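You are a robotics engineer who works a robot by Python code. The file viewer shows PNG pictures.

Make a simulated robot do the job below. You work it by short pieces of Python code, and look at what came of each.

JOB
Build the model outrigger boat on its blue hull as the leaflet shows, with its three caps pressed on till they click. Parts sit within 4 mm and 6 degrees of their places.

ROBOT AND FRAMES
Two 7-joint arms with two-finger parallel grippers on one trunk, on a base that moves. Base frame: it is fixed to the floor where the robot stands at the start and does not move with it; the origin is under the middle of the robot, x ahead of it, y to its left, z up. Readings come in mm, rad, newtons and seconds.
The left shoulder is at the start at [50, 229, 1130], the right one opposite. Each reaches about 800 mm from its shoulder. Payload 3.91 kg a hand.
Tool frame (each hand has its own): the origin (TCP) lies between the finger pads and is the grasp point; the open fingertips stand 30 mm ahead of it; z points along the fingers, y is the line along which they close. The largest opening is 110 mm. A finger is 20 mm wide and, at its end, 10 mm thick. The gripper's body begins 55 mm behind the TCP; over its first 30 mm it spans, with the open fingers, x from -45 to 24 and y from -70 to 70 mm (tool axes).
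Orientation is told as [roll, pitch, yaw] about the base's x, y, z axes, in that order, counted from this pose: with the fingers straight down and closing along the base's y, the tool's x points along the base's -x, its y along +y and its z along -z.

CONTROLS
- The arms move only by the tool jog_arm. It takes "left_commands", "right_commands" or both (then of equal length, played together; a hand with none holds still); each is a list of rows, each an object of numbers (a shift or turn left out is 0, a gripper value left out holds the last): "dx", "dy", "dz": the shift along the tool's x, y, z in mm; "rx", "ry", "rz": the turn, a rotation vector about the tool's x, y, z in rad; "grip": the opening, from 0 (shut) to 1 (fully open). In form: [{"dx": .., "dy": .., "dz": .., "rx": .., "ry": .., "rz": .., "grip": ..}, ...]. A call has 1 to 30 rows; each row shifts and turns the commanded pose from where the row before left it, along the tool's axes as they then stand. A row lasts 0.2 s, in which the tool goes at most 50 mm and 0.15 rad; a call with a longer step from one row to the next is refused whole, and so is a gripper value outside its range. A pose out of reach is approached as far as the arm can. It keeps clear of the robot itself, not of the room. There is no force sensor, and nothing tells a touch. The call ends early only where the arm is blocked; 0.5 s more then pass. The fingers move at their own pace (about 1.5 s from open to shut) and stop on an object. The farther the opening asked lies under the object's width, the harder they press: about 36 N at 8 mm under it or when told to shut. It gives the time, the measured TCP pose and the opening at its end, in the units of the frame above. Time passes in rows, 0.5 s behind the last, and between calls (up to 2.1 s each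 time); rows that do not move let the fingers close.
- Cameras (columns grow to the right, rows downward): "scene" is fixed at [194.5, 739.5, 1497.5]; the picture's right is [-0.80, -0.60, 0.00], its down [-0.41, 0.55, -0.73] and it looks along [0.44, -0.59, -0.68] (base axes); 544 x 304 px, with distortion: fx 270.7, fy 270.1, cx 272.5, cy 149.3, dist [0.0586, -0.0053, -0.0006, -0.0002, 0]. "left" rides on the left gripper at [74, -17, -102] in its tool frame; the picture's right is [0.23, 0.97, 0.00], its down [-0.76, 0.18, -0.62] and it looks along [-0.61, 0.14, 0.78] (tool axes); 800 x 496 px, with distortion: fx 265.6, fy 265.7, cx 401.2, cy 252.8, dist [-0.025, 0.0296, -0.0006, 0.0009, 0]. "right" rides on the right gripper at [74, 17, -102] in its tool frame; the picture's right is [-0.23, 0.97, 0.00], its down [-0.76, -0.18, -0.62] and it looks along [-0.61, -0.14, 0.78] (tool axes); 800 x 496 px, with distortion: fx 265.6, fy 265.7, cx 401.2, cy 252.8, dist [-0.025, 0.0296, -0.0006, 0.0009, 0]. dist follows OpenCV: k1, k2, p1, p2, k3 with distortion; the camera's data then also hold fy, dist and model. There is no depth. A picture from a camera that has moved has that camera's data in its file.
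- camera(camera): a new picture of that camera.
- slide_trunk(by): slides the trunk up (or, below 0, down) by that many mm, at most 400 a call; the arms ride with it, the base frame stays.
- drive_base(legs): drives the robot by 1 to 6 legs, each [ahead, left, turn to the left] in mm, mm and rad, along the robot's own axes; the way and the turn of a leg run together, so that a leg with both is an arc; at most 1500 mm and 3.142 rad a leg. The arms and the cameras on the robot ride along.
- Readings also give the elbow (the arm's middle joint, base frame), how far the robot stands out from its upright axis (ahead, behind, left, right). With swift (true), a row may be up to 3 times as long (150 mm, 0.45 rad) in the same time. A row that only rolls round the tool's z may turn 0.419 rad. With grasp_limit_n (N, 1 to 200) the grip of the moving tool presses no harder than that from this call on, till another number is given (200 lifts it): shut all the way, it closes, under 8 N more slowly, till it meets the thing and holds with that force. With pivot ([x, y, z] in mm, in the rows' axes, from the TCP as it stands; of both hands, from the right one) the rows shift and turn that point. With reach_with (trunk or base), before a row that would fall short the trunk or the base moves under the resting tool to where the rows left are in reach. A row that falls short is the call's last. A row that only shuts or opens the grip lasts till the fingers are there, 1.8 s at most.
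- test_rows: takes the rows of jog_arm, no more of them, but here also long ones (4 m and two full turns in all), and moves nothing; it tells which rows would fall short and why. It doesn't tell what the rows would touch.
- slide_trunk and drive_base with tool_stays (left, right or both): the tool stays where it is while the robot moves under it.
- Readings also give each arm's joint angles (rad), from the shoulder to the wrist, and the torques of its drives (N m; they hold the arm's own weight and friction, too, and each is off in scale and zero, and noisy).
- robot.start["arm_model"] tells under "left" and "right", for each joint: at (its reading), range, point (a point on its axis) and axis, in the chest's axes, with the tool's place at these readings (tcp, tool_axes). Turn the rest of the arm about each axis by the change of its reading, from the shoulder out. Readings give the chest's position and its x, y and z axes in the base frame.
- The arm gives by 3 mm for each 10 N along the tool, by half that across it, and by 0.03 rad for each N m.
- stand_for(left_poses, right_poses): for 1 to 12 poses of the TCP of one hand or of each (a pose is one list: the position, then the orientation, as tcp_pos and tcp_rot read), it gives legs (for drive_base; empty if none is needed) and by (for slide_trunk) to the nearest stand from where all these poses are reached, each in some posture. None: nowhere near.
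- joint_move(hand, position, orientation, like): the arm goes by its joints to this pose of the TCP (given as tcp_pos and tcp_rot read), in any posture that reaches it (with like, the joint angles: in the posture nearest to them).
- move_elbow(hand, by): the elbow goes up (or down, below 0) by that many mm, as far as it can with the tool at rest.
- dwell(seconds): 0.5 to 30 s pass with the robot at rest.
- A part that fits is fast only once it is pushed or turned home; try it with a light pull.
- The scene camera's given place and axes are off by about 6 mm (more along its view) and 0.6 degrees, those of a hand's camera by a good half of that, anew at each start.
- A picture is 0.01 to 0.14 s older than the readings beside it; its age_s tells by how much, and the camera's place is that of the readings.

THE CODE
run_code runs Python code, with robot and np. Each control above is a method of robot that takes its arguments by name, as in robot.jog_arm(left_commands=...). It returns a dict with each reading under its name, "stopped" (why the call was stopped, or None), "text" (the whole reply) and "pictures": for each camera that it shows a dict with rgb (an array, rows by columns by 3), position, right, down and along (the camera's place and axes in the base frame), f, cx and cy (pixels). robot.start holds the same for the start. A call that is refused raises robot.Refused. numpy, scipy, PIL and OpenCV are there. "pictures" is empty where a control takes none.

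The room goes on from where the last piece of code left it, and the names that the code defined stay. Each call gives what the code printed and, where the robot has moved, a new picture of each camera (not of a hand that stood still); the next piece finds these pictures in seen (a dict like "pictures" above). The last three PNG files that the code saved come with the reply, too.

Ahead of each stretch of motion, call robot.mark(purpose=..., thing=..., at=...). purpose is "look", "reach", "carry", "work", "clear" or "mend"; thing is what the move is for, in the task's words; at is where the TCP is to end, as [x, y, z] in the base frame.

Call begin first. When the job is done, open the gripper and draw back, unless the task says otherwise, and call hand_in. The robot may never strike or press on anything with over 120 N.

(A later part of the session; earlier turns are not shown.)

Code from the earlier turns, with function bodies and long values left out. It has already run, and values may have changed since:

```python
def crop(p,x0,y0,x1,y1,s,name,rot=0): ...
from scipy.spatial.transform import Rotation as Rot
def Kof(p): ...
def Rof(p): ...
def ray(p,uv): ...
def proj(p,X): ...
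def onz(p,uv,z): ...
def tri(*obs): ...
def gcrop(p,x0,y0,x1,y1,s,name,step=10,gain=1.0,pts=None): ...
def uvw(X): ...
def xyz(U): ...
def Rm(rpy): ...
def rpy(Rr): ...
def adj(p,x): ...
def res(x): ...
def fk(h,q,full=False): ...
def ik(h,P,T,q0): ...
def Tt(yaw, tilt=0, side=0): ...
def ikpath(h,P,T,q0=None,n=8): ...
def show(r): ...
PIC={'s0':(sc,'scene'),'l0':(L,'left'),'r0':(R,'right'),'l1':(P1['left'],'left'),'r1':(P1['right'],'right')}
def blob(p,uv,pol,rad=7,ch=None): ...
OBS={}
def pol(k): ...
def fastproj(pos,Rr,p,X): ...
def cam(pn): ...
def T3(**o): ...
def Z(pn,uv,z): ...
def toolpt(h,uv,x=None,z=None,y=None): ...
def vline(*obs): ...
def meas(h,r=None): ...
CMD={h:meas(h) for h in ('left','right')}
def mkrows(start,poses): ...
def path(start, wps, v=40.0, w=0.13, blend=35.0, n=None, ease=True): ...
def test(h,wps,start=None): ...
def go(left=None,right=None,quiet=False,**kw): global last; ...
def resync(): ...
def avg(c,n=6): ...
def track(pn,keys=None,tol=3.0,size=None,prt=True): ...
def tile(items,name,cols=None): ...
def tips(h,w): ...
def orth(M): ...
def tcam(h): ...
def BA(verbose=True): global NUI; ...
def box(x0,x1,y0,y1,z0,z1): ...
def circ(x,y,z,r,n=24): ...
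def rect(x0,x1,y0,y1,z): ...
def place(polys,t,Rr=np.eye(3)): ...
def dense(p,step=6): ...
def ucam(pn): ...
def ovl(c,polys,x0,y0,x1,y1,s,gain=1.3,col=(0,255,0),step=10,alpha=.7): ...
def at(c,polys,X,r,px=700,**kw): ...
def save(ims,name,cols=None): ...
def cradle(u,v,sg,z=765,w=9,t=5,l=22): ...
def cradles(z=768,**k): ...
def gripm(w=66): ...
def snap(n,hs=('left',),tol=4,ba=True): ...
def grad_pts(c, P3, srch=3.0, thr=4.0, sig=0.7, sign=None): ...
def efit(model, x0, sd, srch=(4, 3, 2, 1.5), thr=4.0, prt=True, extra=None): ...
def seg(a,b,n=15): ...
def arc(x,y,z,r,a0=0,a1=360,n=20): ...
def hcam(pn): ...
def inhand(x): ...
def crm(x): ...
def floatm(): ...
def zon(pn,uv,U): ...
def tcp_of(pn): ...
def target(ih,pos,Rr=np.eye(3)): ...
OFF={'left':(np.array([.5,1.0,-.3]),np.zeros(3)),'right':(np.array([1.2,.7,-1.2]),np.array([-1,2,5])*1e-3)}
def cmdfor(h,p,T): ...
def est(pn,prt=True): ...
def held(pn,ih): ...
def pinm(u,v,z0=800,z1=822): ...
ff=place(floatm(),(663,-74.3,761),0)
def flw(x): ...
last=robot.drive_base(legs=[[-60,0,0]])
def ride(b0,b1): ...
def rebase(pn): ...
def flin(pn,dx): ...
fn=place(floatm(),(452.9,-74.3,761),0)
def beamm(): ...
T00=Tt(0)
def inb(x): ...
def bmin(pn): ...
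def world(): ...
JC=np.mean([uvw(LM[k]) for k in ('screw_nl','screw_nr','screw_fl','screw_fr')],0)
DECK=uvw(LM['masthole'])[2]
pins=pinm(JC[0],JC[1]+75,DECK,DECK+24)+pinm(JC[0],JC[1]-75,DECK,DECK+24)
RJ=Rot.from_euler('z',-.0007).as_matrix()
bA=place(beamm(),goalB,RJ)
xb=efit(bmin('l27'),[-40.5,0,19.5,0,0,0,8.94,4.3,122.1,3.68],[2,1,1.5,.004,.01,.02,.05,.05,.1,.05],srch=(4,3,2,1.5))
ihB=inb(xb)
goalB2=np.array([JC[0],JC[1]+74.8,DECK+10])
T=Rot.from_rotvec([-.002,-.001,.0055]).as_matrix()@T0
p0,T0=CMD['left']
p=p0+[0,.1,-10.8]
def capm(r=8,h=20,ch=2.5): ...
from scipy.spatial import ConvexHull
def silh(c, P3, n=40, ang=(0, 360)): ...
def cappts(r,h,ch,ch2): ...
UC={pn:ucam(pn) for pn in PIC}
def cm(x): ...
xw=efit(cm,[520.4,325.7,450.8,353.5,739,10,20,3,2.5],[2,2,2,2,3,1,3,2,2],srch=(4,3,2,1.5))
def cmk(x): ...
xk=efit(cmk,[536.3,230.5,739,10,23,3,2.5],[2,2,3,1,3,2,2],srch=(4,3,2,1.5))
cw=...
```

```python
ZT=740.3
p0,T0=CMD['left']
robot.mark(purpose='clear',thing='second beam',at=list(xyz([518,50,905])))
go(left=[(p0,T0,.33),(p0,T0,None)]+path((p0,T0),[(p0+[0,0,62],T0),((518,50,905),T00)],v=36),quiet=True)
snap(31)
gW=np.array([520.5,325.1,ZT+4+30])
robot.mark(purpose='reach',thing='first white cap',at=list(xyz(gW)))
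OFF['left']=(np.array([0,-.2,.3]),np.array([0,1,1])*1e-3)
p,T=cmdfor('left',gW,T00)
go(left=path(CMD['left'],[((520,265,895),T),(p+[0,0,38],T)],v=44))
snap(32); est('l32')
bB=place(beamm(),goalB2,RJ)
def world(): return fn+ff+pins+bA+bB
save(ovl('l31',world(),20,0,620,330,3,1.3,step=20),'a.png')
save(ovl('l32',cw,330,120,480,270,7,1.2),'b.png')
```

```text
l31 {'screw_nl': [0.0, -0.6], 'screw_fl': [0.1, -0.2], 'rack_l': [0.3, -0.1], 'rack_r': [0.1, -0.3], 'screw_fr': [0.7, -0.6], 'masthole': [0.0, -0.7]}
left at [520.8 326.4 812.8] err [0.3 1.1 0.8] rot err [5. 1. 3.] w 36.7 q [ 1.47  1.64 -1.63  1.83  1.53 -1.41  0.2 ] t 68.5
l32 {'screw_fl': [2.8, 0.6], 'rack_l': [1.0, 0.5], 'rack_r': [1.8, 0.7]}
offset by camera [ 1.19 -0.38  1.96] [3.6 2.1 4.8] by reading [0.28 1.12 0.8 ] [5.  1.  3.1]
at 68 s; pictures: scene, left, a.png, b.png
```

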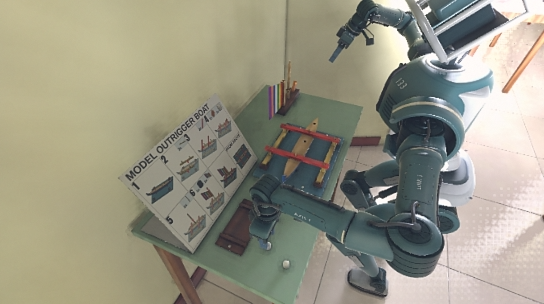

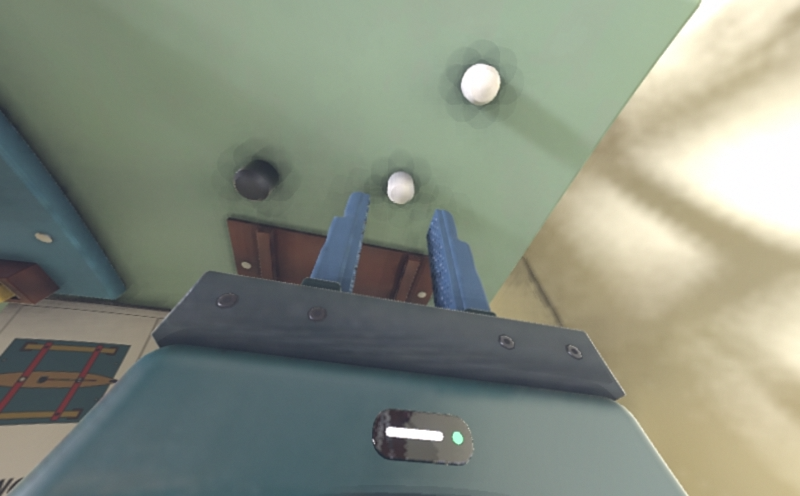

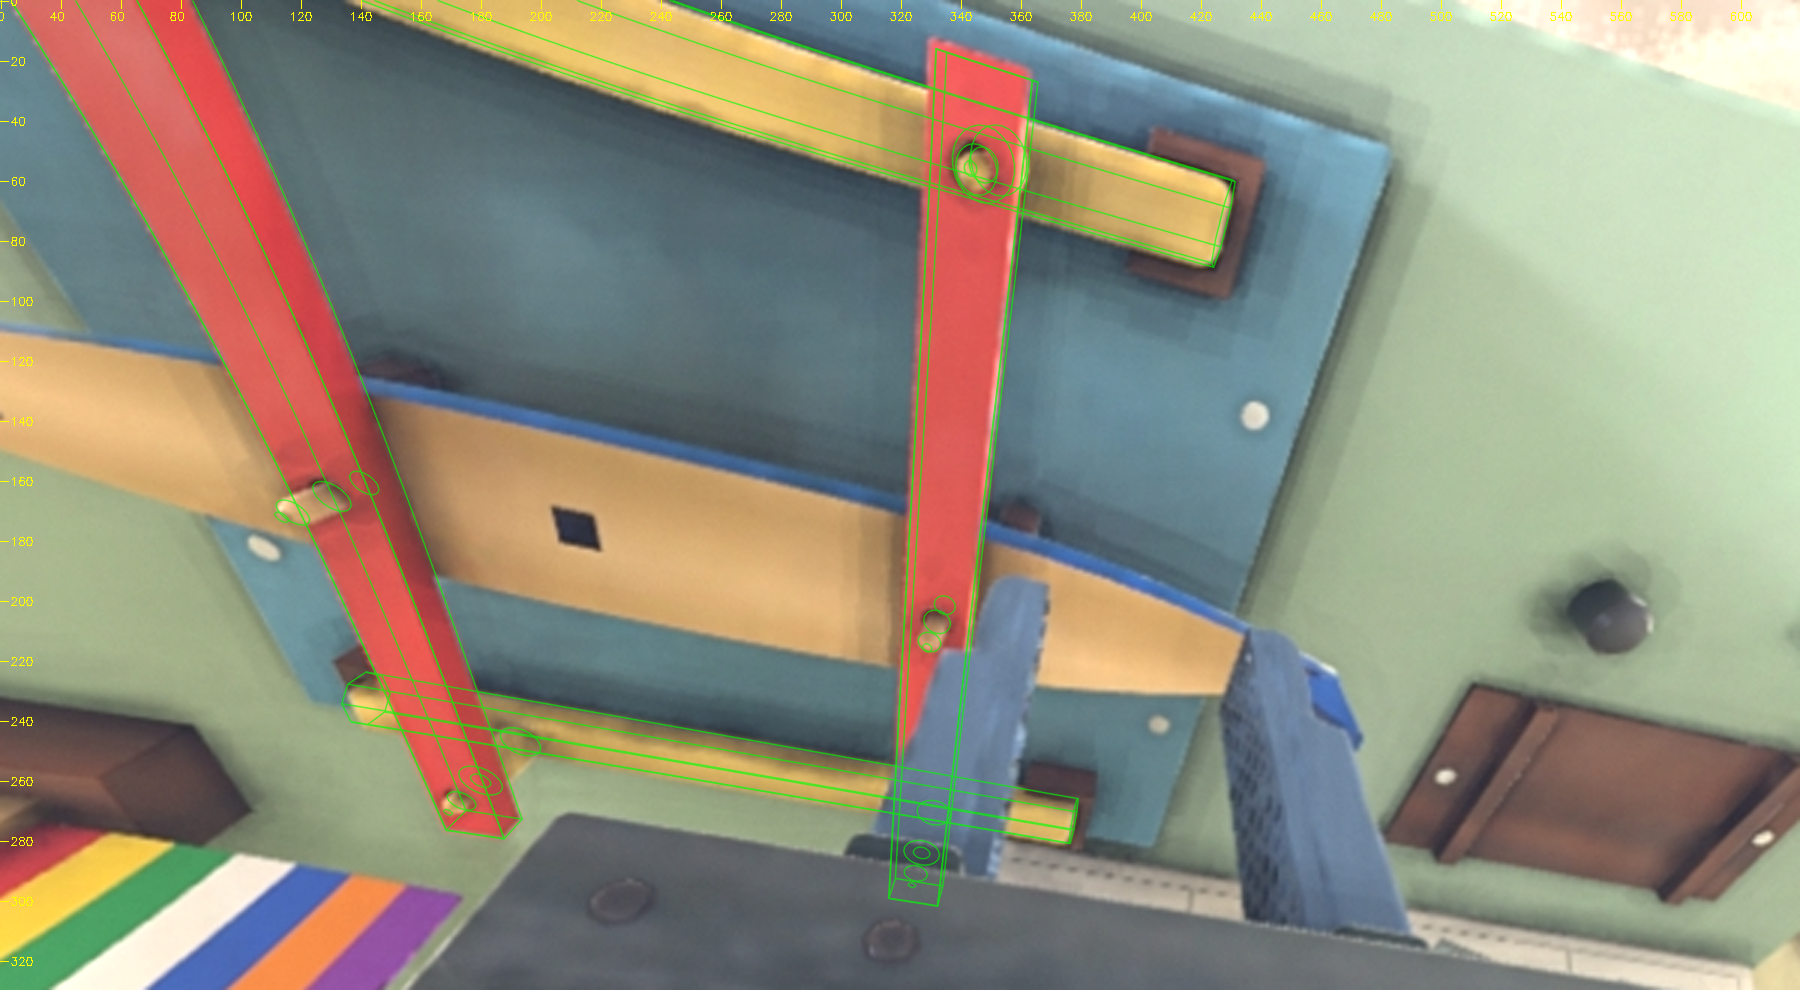

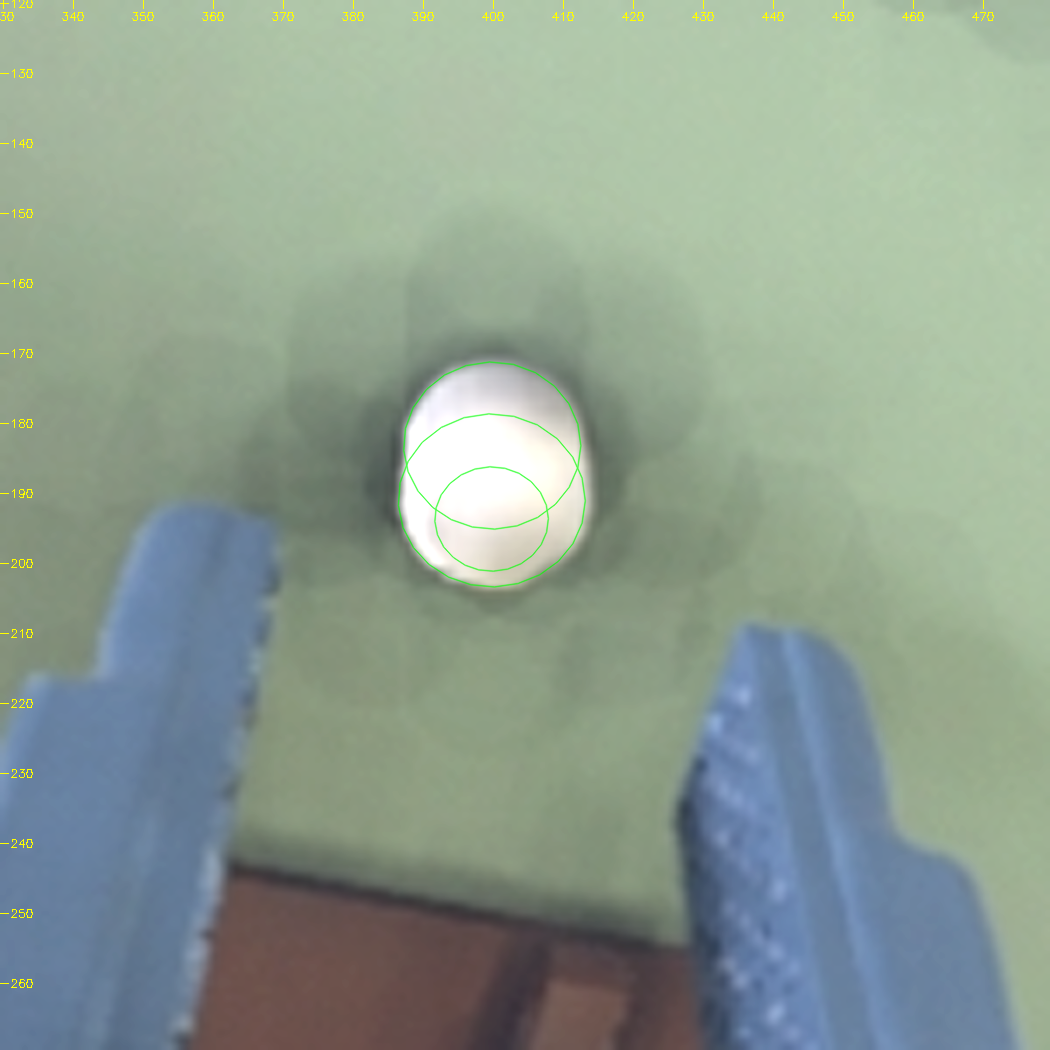

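```python
OFF['left']=(np.array([1.0,-.3,1.7]),np.array([3.5,1.5,3])*1e-3)
p,T=cmdfor('left',gW,T00)
go(left=path(CMD['left'],[(p,T,.28)],v=20))
snap(33); est('l33')
go(left=[(p,T,0.)])
snap(34); est('l34')
CW=(9.,16.6,3.3,2.3)
def capin(pn,dims,parts=((225,315,16),(50,130,14))):
    hc=hcam(pn); P=cappts(*dims)
    def m(x):
        t,Rr=inb(x); Q=P@Rr.T+t
        return [(hc,silh(hc,Q,n,(a,b))) for a,b,n in parts]
    return m
p1,T1=tcp_of('l34'); x0=np.r_[T1.T@(np.array([520.5,325.1,740.8])-p1),0,0,0]; print(x0)
xc1=efit(capin('l34',CW),x0,[1.5,.5,.4,.003,.01,.001],srch=(3,2,1.5))
save([ovl(hcam('l34'),place(capm(9,16.6,3.3),*inb(xc1)),360,185,440,265,10,1.1),ovl(hcam('l34'),[],360,185,440,265,10,1.1)],'a.png')
```

```text
left at [519.1 325.7 774.6] err [-0.4  0.3  2. ] rot err [ 0. -0. -3.] w 30.8 q [ 1.4   1.62 -1.69  1.8   1.51 -1.28  0.18] t 69.5
l33 {}
offset by camera [-1.01  0.07  1.08] [-1.7 -1.7 -3.4] by reading [-0.43  0.28  2.  ] [ 0.5 -0.5 -2.9]
left at [519.1 325.7 774.5] err [-0.4  0.3  1.9] rot err [ 0. -0. -4.] w 17.7 q [ 1.39  1.62 -1.69  1.8   1.51 -1.28  0.18] t 70.2
l34 {}
offset by camera [-0.98  0.15  0.98] [-1.8 -1.7 -3.6] by reading [-0.43  0.28  1.9 ] [ 0.5 -0.5 -3.9]
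[-1.878 -0.258 32.792  0.     0.     0.   ]
fit [-1.279  0.009 33.012 -0.    -0.005  0.   ] 
 sd [0.219 0.153 0.376 0.003 0.01  0.001]
 res [(16, 16, 0.25), (8, 14, 0.82)]
at 70 s; pictures: scene, left, a.png
```

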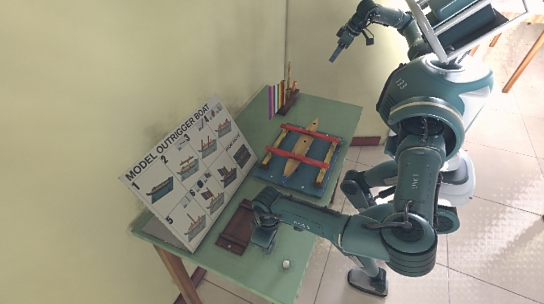

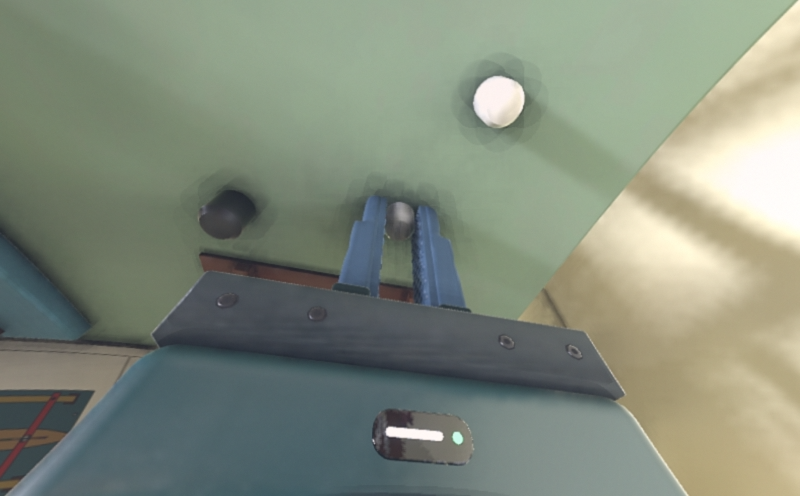

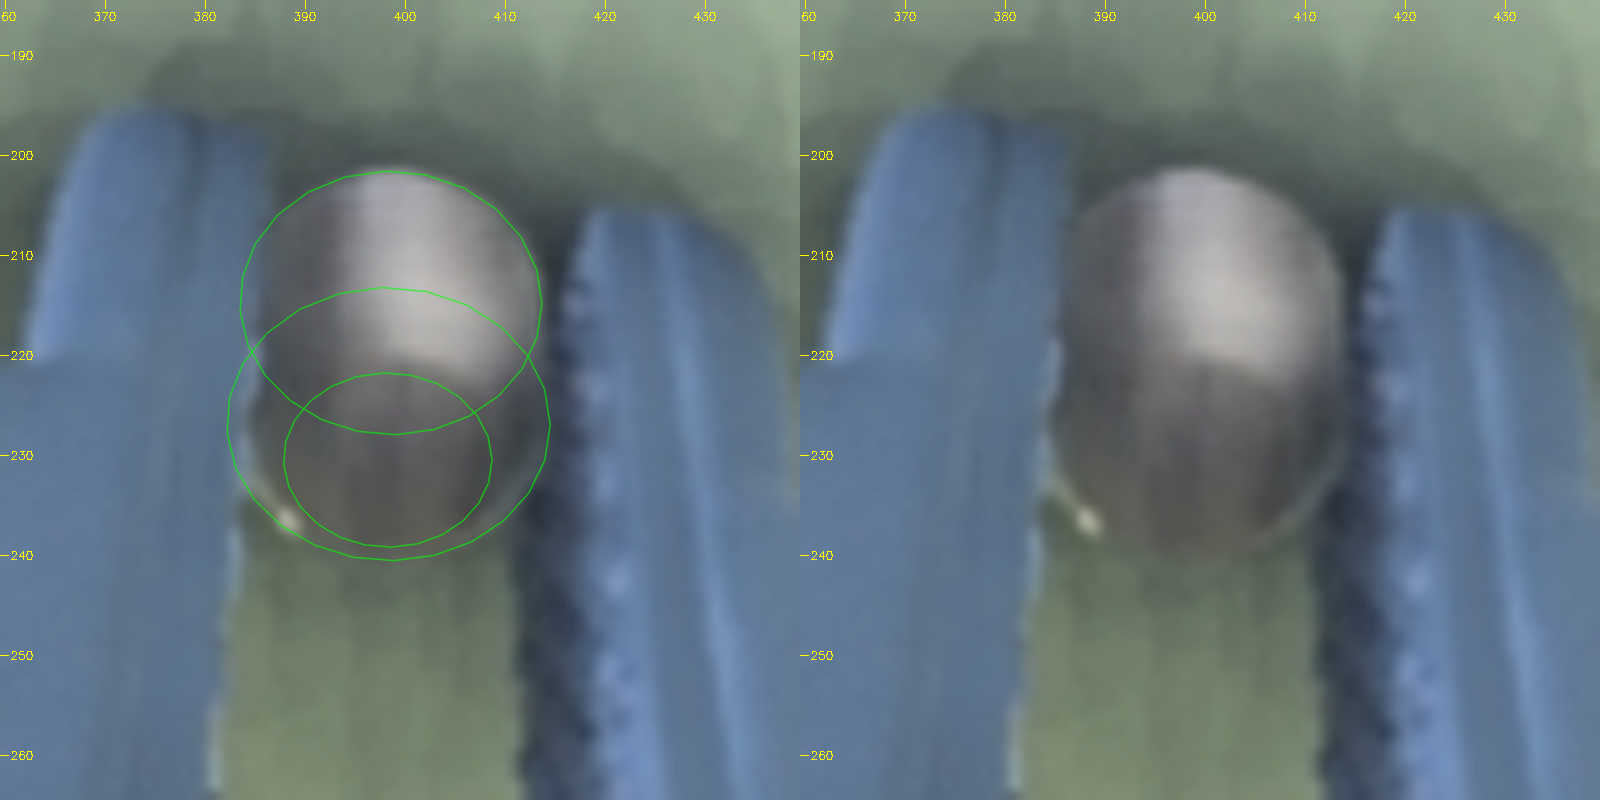

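```python
ihC=inb(np.r_[xc1[:3],0,0,0]); pinR=np.array([JC[0],JC[1]-75,DECK+10]); pinL=np.array([JC[0],JC[1]+74.8,DECK+10])
OFF['left']=(np.array([0,.2,-.6]),np.array([1.5,.7,.5])*1e-3)
robot.mark(purpose='carry',thing='first white cap',at=list(xyz(pinR+[0,0,33])))
p,T=cmdfor('left',*target(ihC,pinR+[0,0,21]))
p0,T0=CMD['left']
go(left=path(CMD['left'],[(p0+[0,-8,55],T0),((535,215,900),T),((556,-110,905),T),(p+[0,0,14],T),(p,T)],v=44,blend=40))
snap(35); est('l35'); t,Rr=held('l35',ihC); print(pinR)
xc2=efit(capin('l35',CW),xc1,[1.5,.5,.3,.003,.02,.001],srch=(2,1.5))
save([ovl('l35',world()+place(capm(9,16.6,3.3),t,Rr),360,165,440,265,9,1.1),ovl('l35',[],360,165,440,265,9,1.1)],'a.png')
```

```text
left at [ 556.3 -150.3  865.3] err [-0.8 -1.1 -0.3] rot err [ 0. -1.  1.] w 17.7 q [ 1.57  0.38 -1.56  1.9   1.58 -1.58  1.53] t 73.4
l35 {'screw_nl': [-0.3, 0.9], 'screw_fl': [-0.5, 0.5], 'rack_r': [-0.3, 0.6], 'sternhole': [0.0, 1.0], 'screw_fr': [0.1, 0.4], 'screw_nr': [-0.1, 1.5], 'masthole': [-0.7, 1.0]}
offset by camera [-0.21 -2.11  0.19] [2.2 2.1 1.8] by reading [-0.77 -1.08 -0.35] [ 0.5 -1.3  0.6]
held part at [ 558.04 -151.28  832.83] rot [0.7 1.4 1.3]
[ 558.297 -148.99   811.035]
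fit [-1.344 -0.063 33.278 -0.    -0.024 -0.   ] 
 sd [0.186 0.136 0.277 0.003 0.018 0.001]
 res [(14, 16, 0.11), (13, 14, 0.24)]
at 73 s; pictures: scene, left, a.png
```

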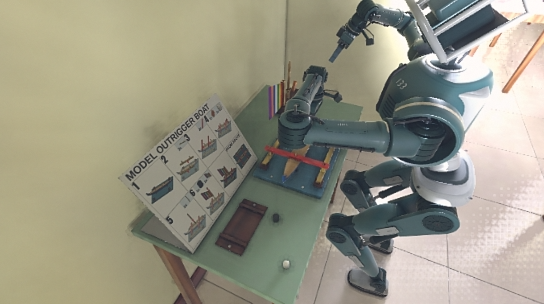

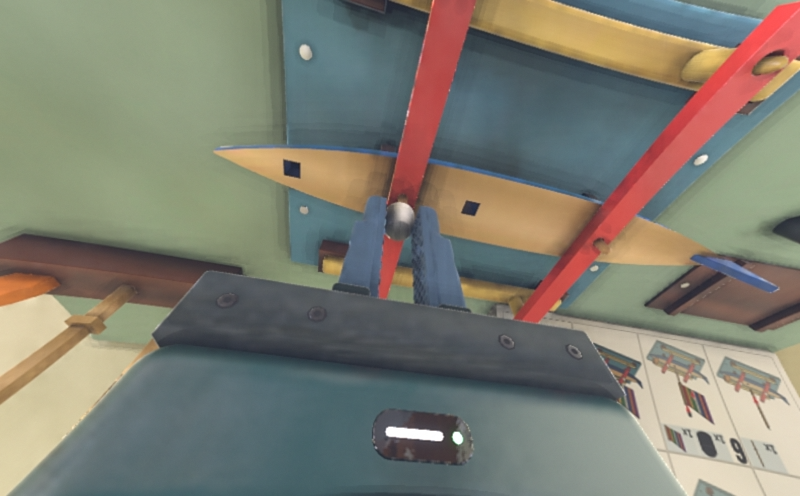

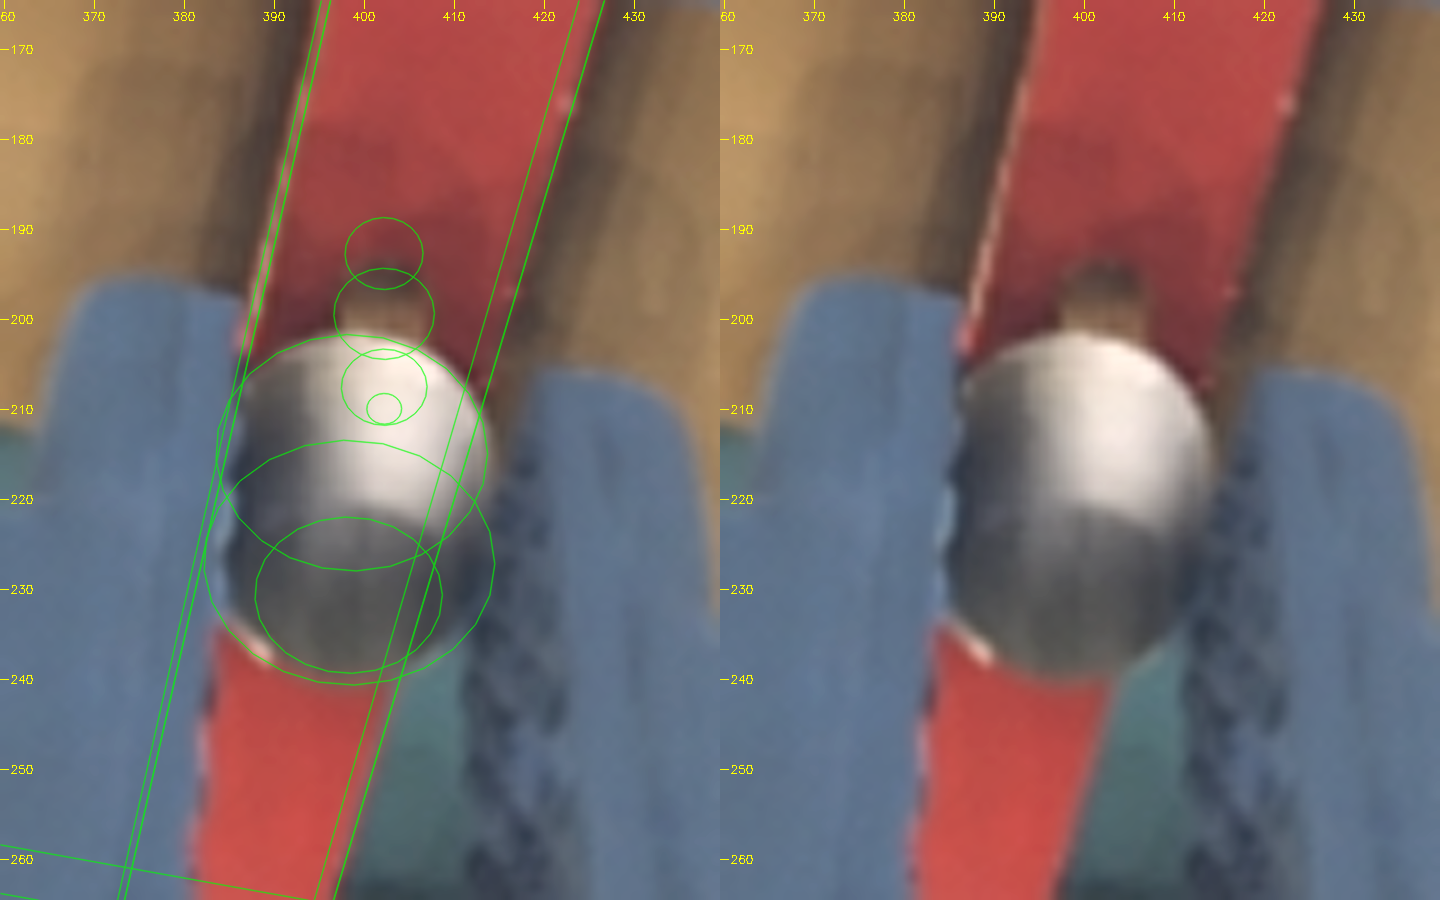

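```python
p0,T0=CMD['left']; p=p0+[.15,2.1,-5.5]
go(left=path(CMD['left'],[(p,T0)],v=6,ease=False))
snap(36); est('l36'); t,Rr=held('l36',ihC); print(pinR)
save([ovl('l36',world()+place(capm(9,16.6,3.3),t,Rr),360,165,440,265,9,1.1),ovl('l36',[],360,165,440,265,9,1.1)],'a.png')
```

```text
left at [ 556.2 -147.6  861.5] err [-1.  -0.5  1.4] rot err [0. 1. 1.] w 17.7 q [ 1.56  0.39 -1.57  1.91  1.57 -1.57  1.52] t 73.8
l36 {'screw_nl': [-1.6, 0.7], 'screw_fl': [-0.8, 0.3], 'rack_r': [-0.7, -0.0], 'sternhole': [-0.6, 1.8], 'screw_fr': [-0.5, 1.2], 'screw_nr': [-0.8, 2.4], 'masthole': [-0.9, 1.2]}
offset by camera [-0.93 -0.95  0.69] [0.9 3.2 1.3] by reading [-1.01 -0.49  1.35] [0.5 0.7 0.6]
held part at [ 557.43 -148.06  827.82] rot [-0.6  2.5  0.8]
[ 558.297 -148.99   811.035]
at 74 s; pictures: scene, left, a.png
```

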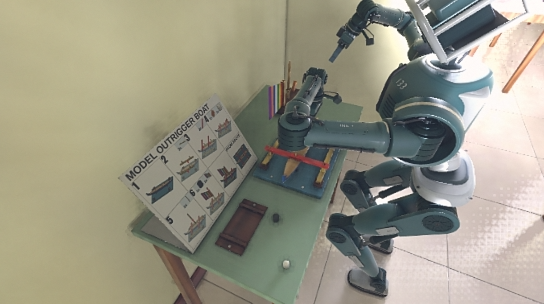

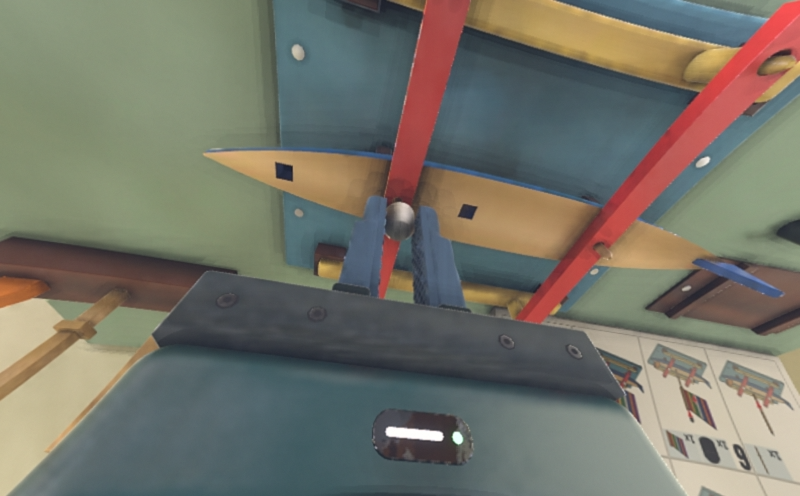

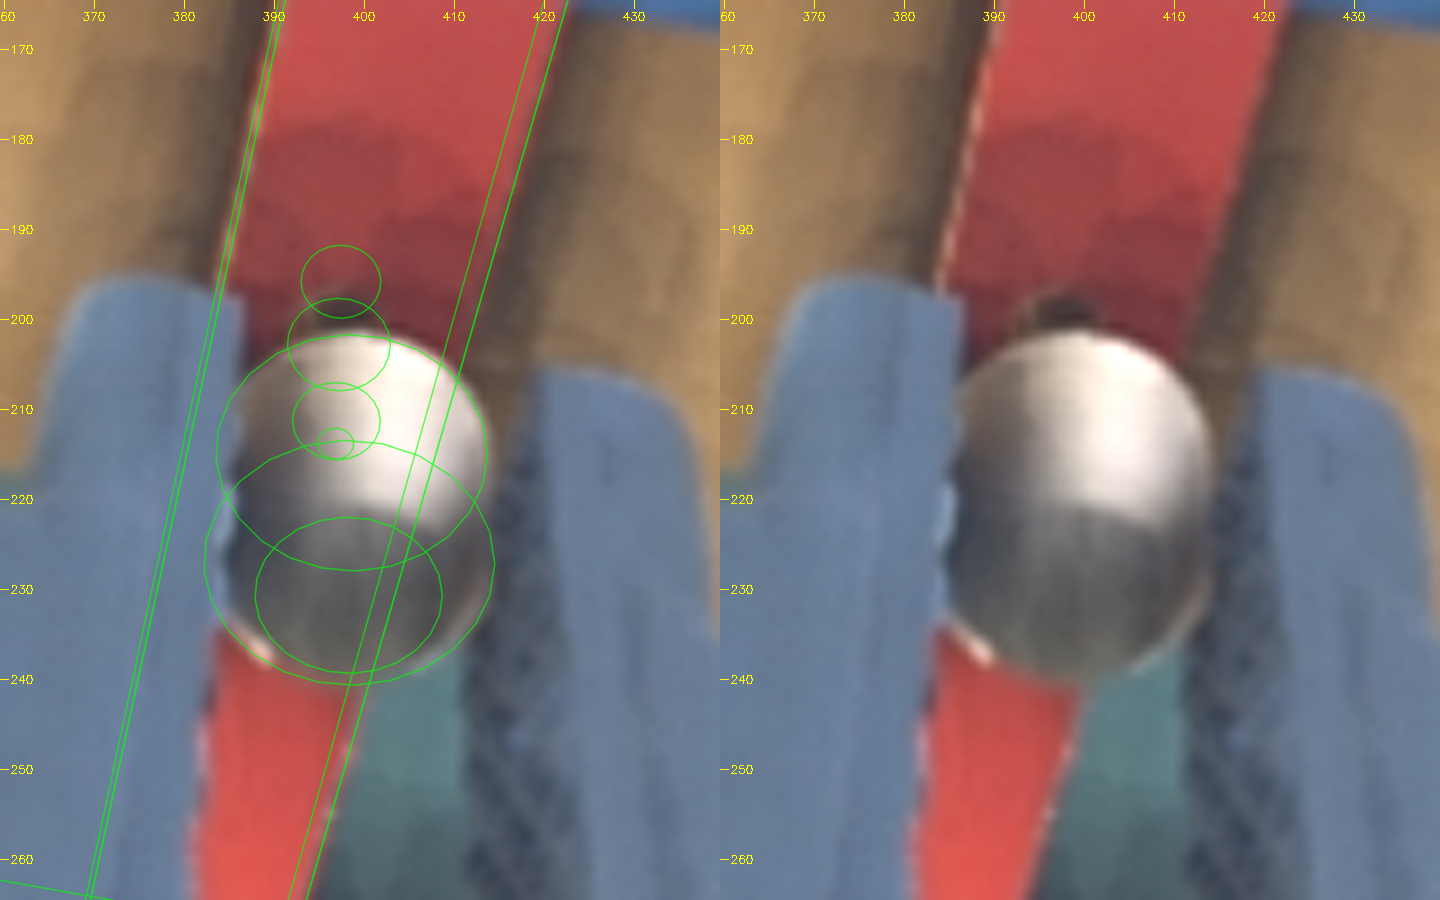

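```python
p0,T0=CMD['left']; p=p0+[.55,-.55,-16.5]
go(left=path(CMD['left'],[(p+[0,0,14],T0),(p,T0)],v=4.5,ease=False))
snap(37); est('l37'); t,Rr=held('l37',ihC); print(pinR,last['left_joint torques'])
xc2=efit(capin('l37',CW),xc1,[.3,.5,1.5,.003,.01,.001],srch=(3,2,1.5))
save([ovl('l37',world()+place(capm(9,16.6,3.3),t,Rr),360,165,440,265,9,1.1),ovl('l37',[],360,165,440,265,9,1.1)],'a.png')
```

```text
left at [ 556.2 -148.3  847. ] err [-1.5 -0.7  3.4] rot err [-1. -1.  1.] w 17.7 q [ 1.54  0.39 -1.59  1.91  1.53 -1.55  1.52] t 74.8
l37 {'screw_nl': [1.2, -0.2], 'rack_r': [0.1, -0.1], 'sternhole': [0.5, -0.3], 'screw_fr': [0.2, -0.0], 'screw_nr': [0.5, -0.3], 'masthole': [0.7, -0.2]}
offset by camera [-0.79 -0.46  3.18] [-0.5 -0.7  0.7] by reading [-1.53 -0.67  3.35] [-0.5 -1.3  0.6]
held part at [ 558.25 -148.16  813.81] rot [-2.  -1.4  0.2]
[ 558.297 -148.99   811.035] [11.11, -1.79, 6.06, -1.14, -0.07, 0.35, -0.03]
fit [-1.239  0.044 32.903 -0.    -0.004  0.   ] 
 sd [0.226 0.129 0.405 0.003 0.01  0.001]
 res [(14, 16, 0.11), (13, 14, 0.13)]
at 75 s; pictures: scene, left, a.png
```

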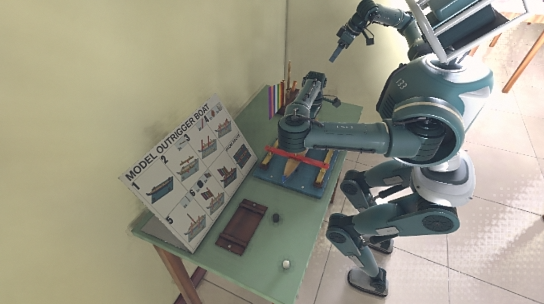

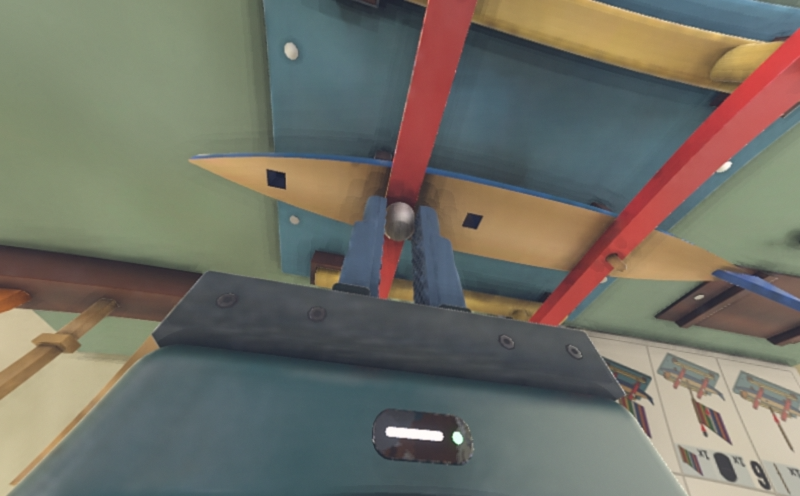

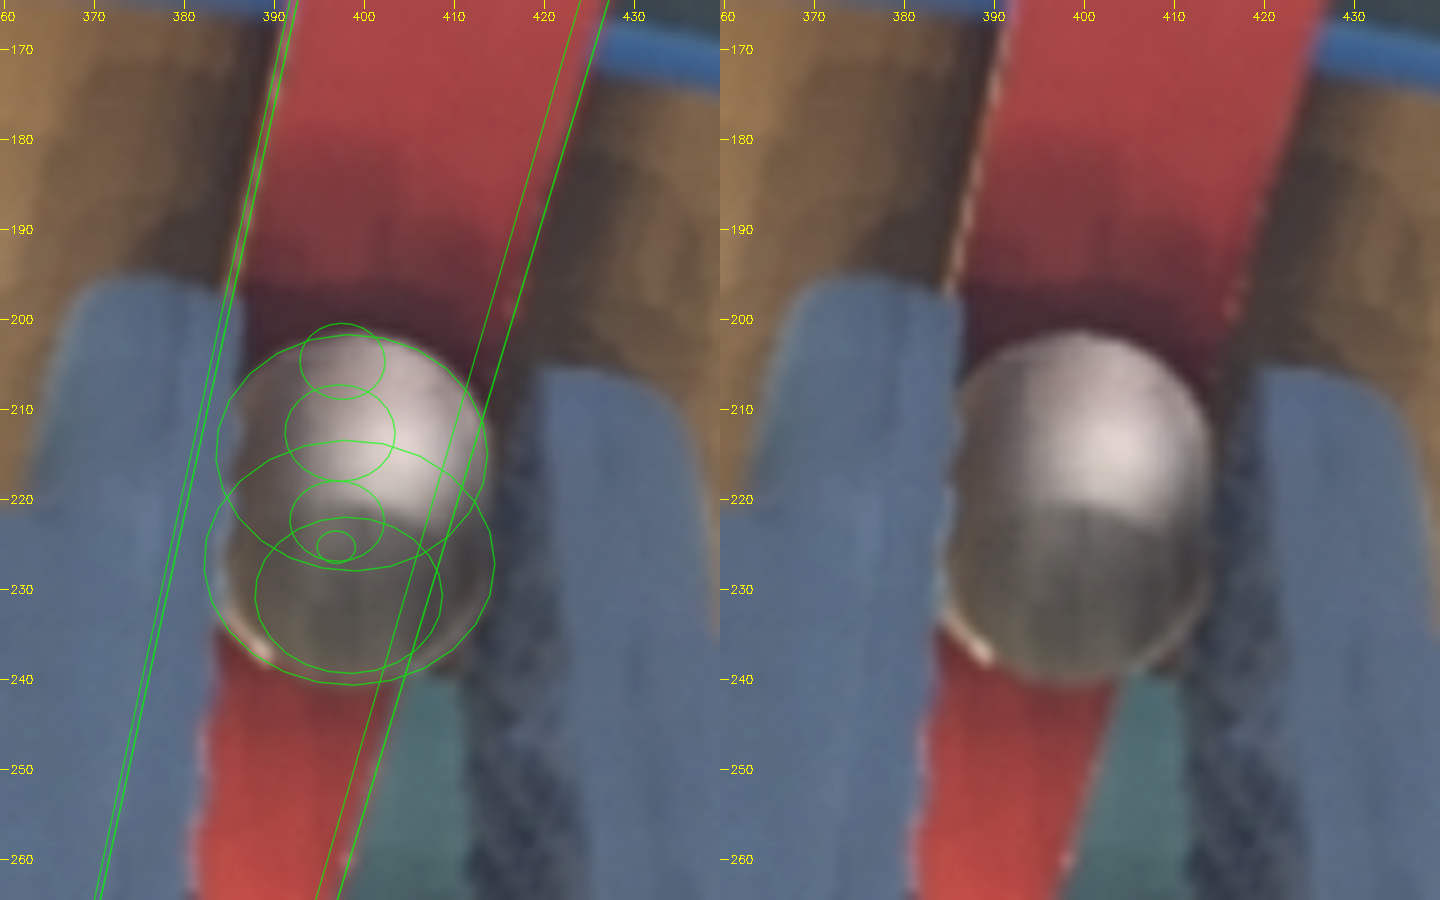

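```python
p0,T0=CMD['left']; p=p0+[0,-.3,-6]
robot.mark(purpose='work',thing='first white cap',at=list(xyz(pinR+[0,0,33])))
go(left=path(CMD['left'],[(p,T0)],v=2.5,ease=False))
snap(38); est('l38'); t,Rr=held('l38',ihC); print(pinR,last['left_joint torques'])
xc2=efit(capin('l38',CW),xc1,[.1,.5,3,.003,.01,.001],srch=(3,2,1.5))
save([ovl('l38',world()+place(capm(9,16.6,3.3),t,Rr),360,165,440,265,9,1.1),ovl('l38',[],360,165,440,265,9,1.1)],'a.png')
```

```text
left at [ 557.2 -149.2  846.3] err [-0.5 -1.2  8.7] rot err [-1. -3.  1.] w 17.7 q [ 1.53  0.39 -1.59  1.91  1.53 -1.55  1.52] t 75.6
l38 {'screw_nl': [2.8, 1.3], 'rack_r': [1.4, 0.9], 'sternhole': [0.8, 1.8], 'screw_fr': [0.7, 1.4], 'screw_nr': [0.9, 2.2], 'masthole': [0.8, 1.7]}
offset by camera [-0.68 -0.69  8.03] [-0.5 -1.4  0.9] by reading [-0.49 -1.22  8.65] [-0.5 -3.3  0.6]
held part at [ 558.39 -148.7   812.66] rot [-2.  -2.1  0.4]
[ 558.297 -148.99   811.035] [8.29, -0.84, 2.81, -1.79, -0.35, 0.51, 0.01]
fit [-1.257  0.032 32.872 -0.    -0.002  0.   ] 
 sd [0.096 0.116 0.224 0.003 0.009 0.001]
 res [(14, 16, 0.13), (12, 14, 0.15)]
at 76 s; pictures: scene, a.png
```

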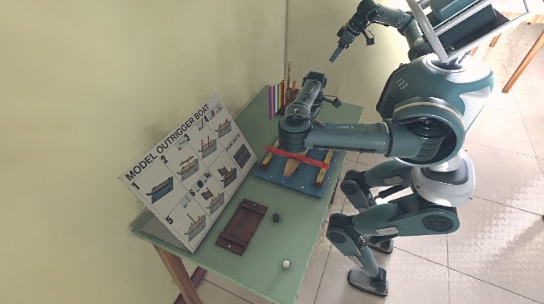

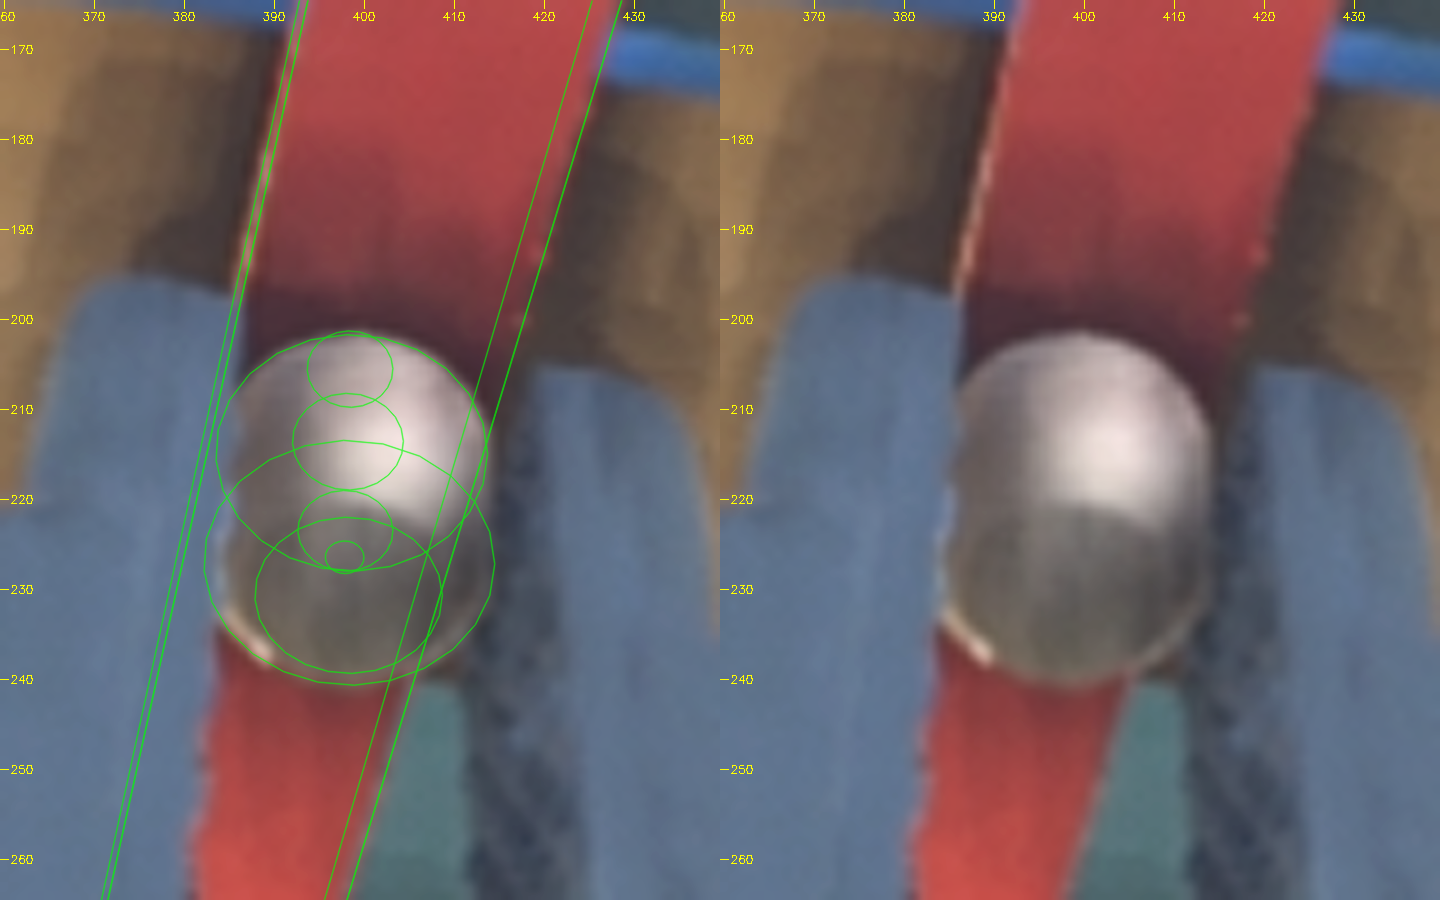

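```python
p0,T0=CMD['left']; p=p0+[0,0,-5]
go(left=path(CMD['left'],[(p,T0)],v=2.5,ease=False))
snap(39); est('l39'); t,Rr=held('l39',ihC); print(pinR,last['left_joint torques'])
xc2=efit(capin('l39',CW),xc1,[.1,.5,3,.003,.01,.001],srch=(3,2,1.5))
for k in ('masthole','sternhole','screw_nr','screw_nl'): print(k,[OBS[k][pn].round(2).tolist() for pn in ('l37','l38','l39') if pn in OBS[k]])
```

```text
left at [ 556.  -149.4  842. ] err [-1.7 -1.5  9.4] rot err [-0. -3.  4.] w 17.6 q [ 1.53  0.39 -1.59  1.91  1.52 -1.54  1.52] t 76.2
l39 {'screw_nl': [-1.0, 2.3], 'rack_r': [-2.5, 1.0], 'sternhole': [-2.5, 1.2], 'screw_fr': [-1.9, 0.8], 'screw_nr': [-2.2, 1.4], 'masthole': [-2.2, 1.4]}
offset by camera [-0.2  -0.79  9.41] [-0.8 -5.   3. ] by reading [-1.68 -1.46  9.35] [-0.5 -3.3  3.6]
held part at [ 558.99 -148.81  809.05] rot [-2.3 -5.7  2.5]
[ 558.297 -148.99   811.035] [6.15, -1.59, 0.94, -0.98, -0.2, 1.12, -0.03]
fit [-1.266  0.22  30.273  0.    -0.002  0.   ] 
 sd [0.096 0.113 0.218 0.003 0.009 0.001]
 res [(15, 16, 0.13), (13, 14, 0.12)]
masthole [[471.9, 220.61], [472.94, 221.62], [474.44, 223.95]]
sternhole [[275.94, 178.86], [276.07, 179.71], [273.78, 181.1]]
screw_nr [[290.12, 50.28], [290.48, 50.51], [288.63, 48.85]]
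screw_nl [[724.72, 166.3], [727.94, 166.99], [735.55, 168.8]]
at 76 s; pictures: scene, left
```

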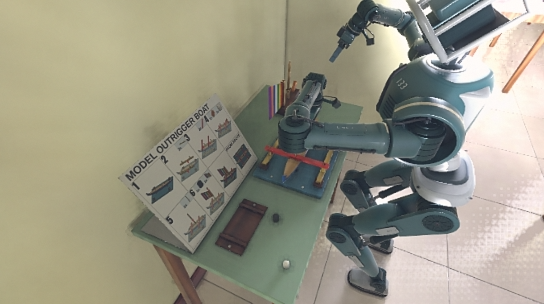

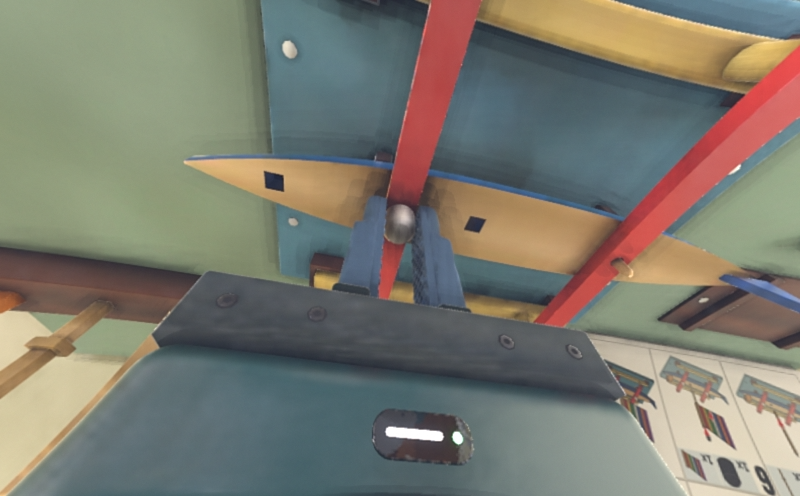

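```python
p0,T0=CMD['left']; p=p0+[0,0,9.2+2.6]
go(left=path(CMD['left'],[(p,T0)],v=4,ease=False))
snap(40); est('l40')
xc3=efit(capin('l40',CW),xc2,[.1,.5,3,.003,.01,.001],srch=(3,2,1.5))
t,Rr=held('l40',inb(xc3)); print(last['left_joint torques'])
```

```text
left at [ 556.1 -149.4  842. ] err [-1.6 -1.5 -2.4] rot err [4. 5. 4.] w 17.1 q [ 1.53  0.39 -1.59  1.91  1.52 -1.55  1.52] t 77.0
l40 {'screw_nl': [0.7, 2.1], 'rack_r': [-0.2, 1.3], 'sternhole': [-0.9, 1.4], 'screw_fr': [-0.7, 1.3], 'screw_nr': [-1.1, 1.4], 'masthole': [-0.9, 1.5]}
offset by camera [-0.01 -0.85 -2.52] [3.4 0.8 1.9] by reading [-1.58 -1.49 -2.45] [4.5 4.7 3.6]
fit [-1.258  0.212 30.295  0.    -0.     0.   ] 
 sd [0.096 0.122 0.214 0.003 0.009 0.001]
 res [(14, 16, 0.12), (12, 14, 0.05)]
held part at [ 558.96 -148.53  811.63] rot [ 1.9 -0.3  1.4]
[15.12, -1.1, 10.59, 0.37, -0.06, -0.02, -0.01]
at 77 s; pictures: scene
```

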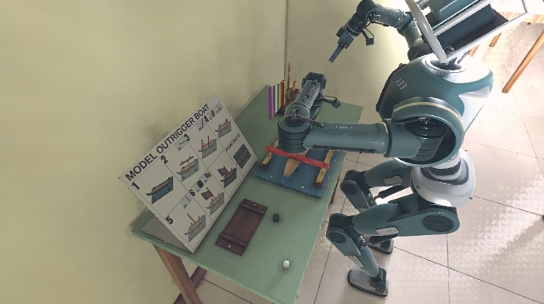

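```python
p0,T0=CMD['left']
robot.mark(purpose='clear',thing='first white cap',at=list(xyz([550,-80,905])))
go(left=[(p0+[0,0,-1.5],T0,.3),(p0+[0,0,-1.5],T0,None)]+path((p0,T0),[(p0+[0,0,50],T0),((550,-80,905),T00)],v=36),quiet=True)
snap(41)
gW2=np.array([451.5,353.1,ZT+4.5+30])
robot.mark(purpose='reach',thing='second white cap',at=list(xyz(gW2)))
OFF['left']=(np.array([0,0,1.2]),np.array([1,0,0])*1e-3)
p,T=cmdfor('left',gW2,T00)
print(test('left',[((465,290,895),T),(p,T)]))
go(left=path(CMD['left'],[((465,290,895),T),(p+[0,0,36],T)],v=45))
snap(42); est('l42')
cR=place(capm(9,16.6,3.3),pinR)
save(ovl('l41',world()+cR,240,130,560,260,6,1.2,step=20),'a.png')
save(ovl('l42',cw,330,120,480,270,7,1.2),'b.png')
```

```text
l41 {'screw_nl': [-0.1, 0.5], 'screw_fl': [0.2, 0.6], 'rack_l': [0.7, 0.7], 'rack_r': [0.4, 0.5], 'sternhole': [-1.3, 0.8], 'screw_fr': [-0.8, 0.8], 'screw_nr': [-1.6, -0.0], 'masthole': [-0.8, 0.8]}
every row is in reach
left at [449.7 354.1 808.7] err [-1.8  1.  -0.9] rot err [4. 2. 3.] w 33.1 q [ 1.48  1.87 -1.69  1.93  1.52 -1.37  0.07] t 81.7
l42 {'screw_fl': [0.1, 1.0]}
offset by camera [-1.16  1.45 -0.48] [1.7 3.4 2.8] by reading [-1.82  1.02 -0.9 ] [4.  2.  3.1]
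at 82 s; pictures: scene, left, a.png, b.png
```

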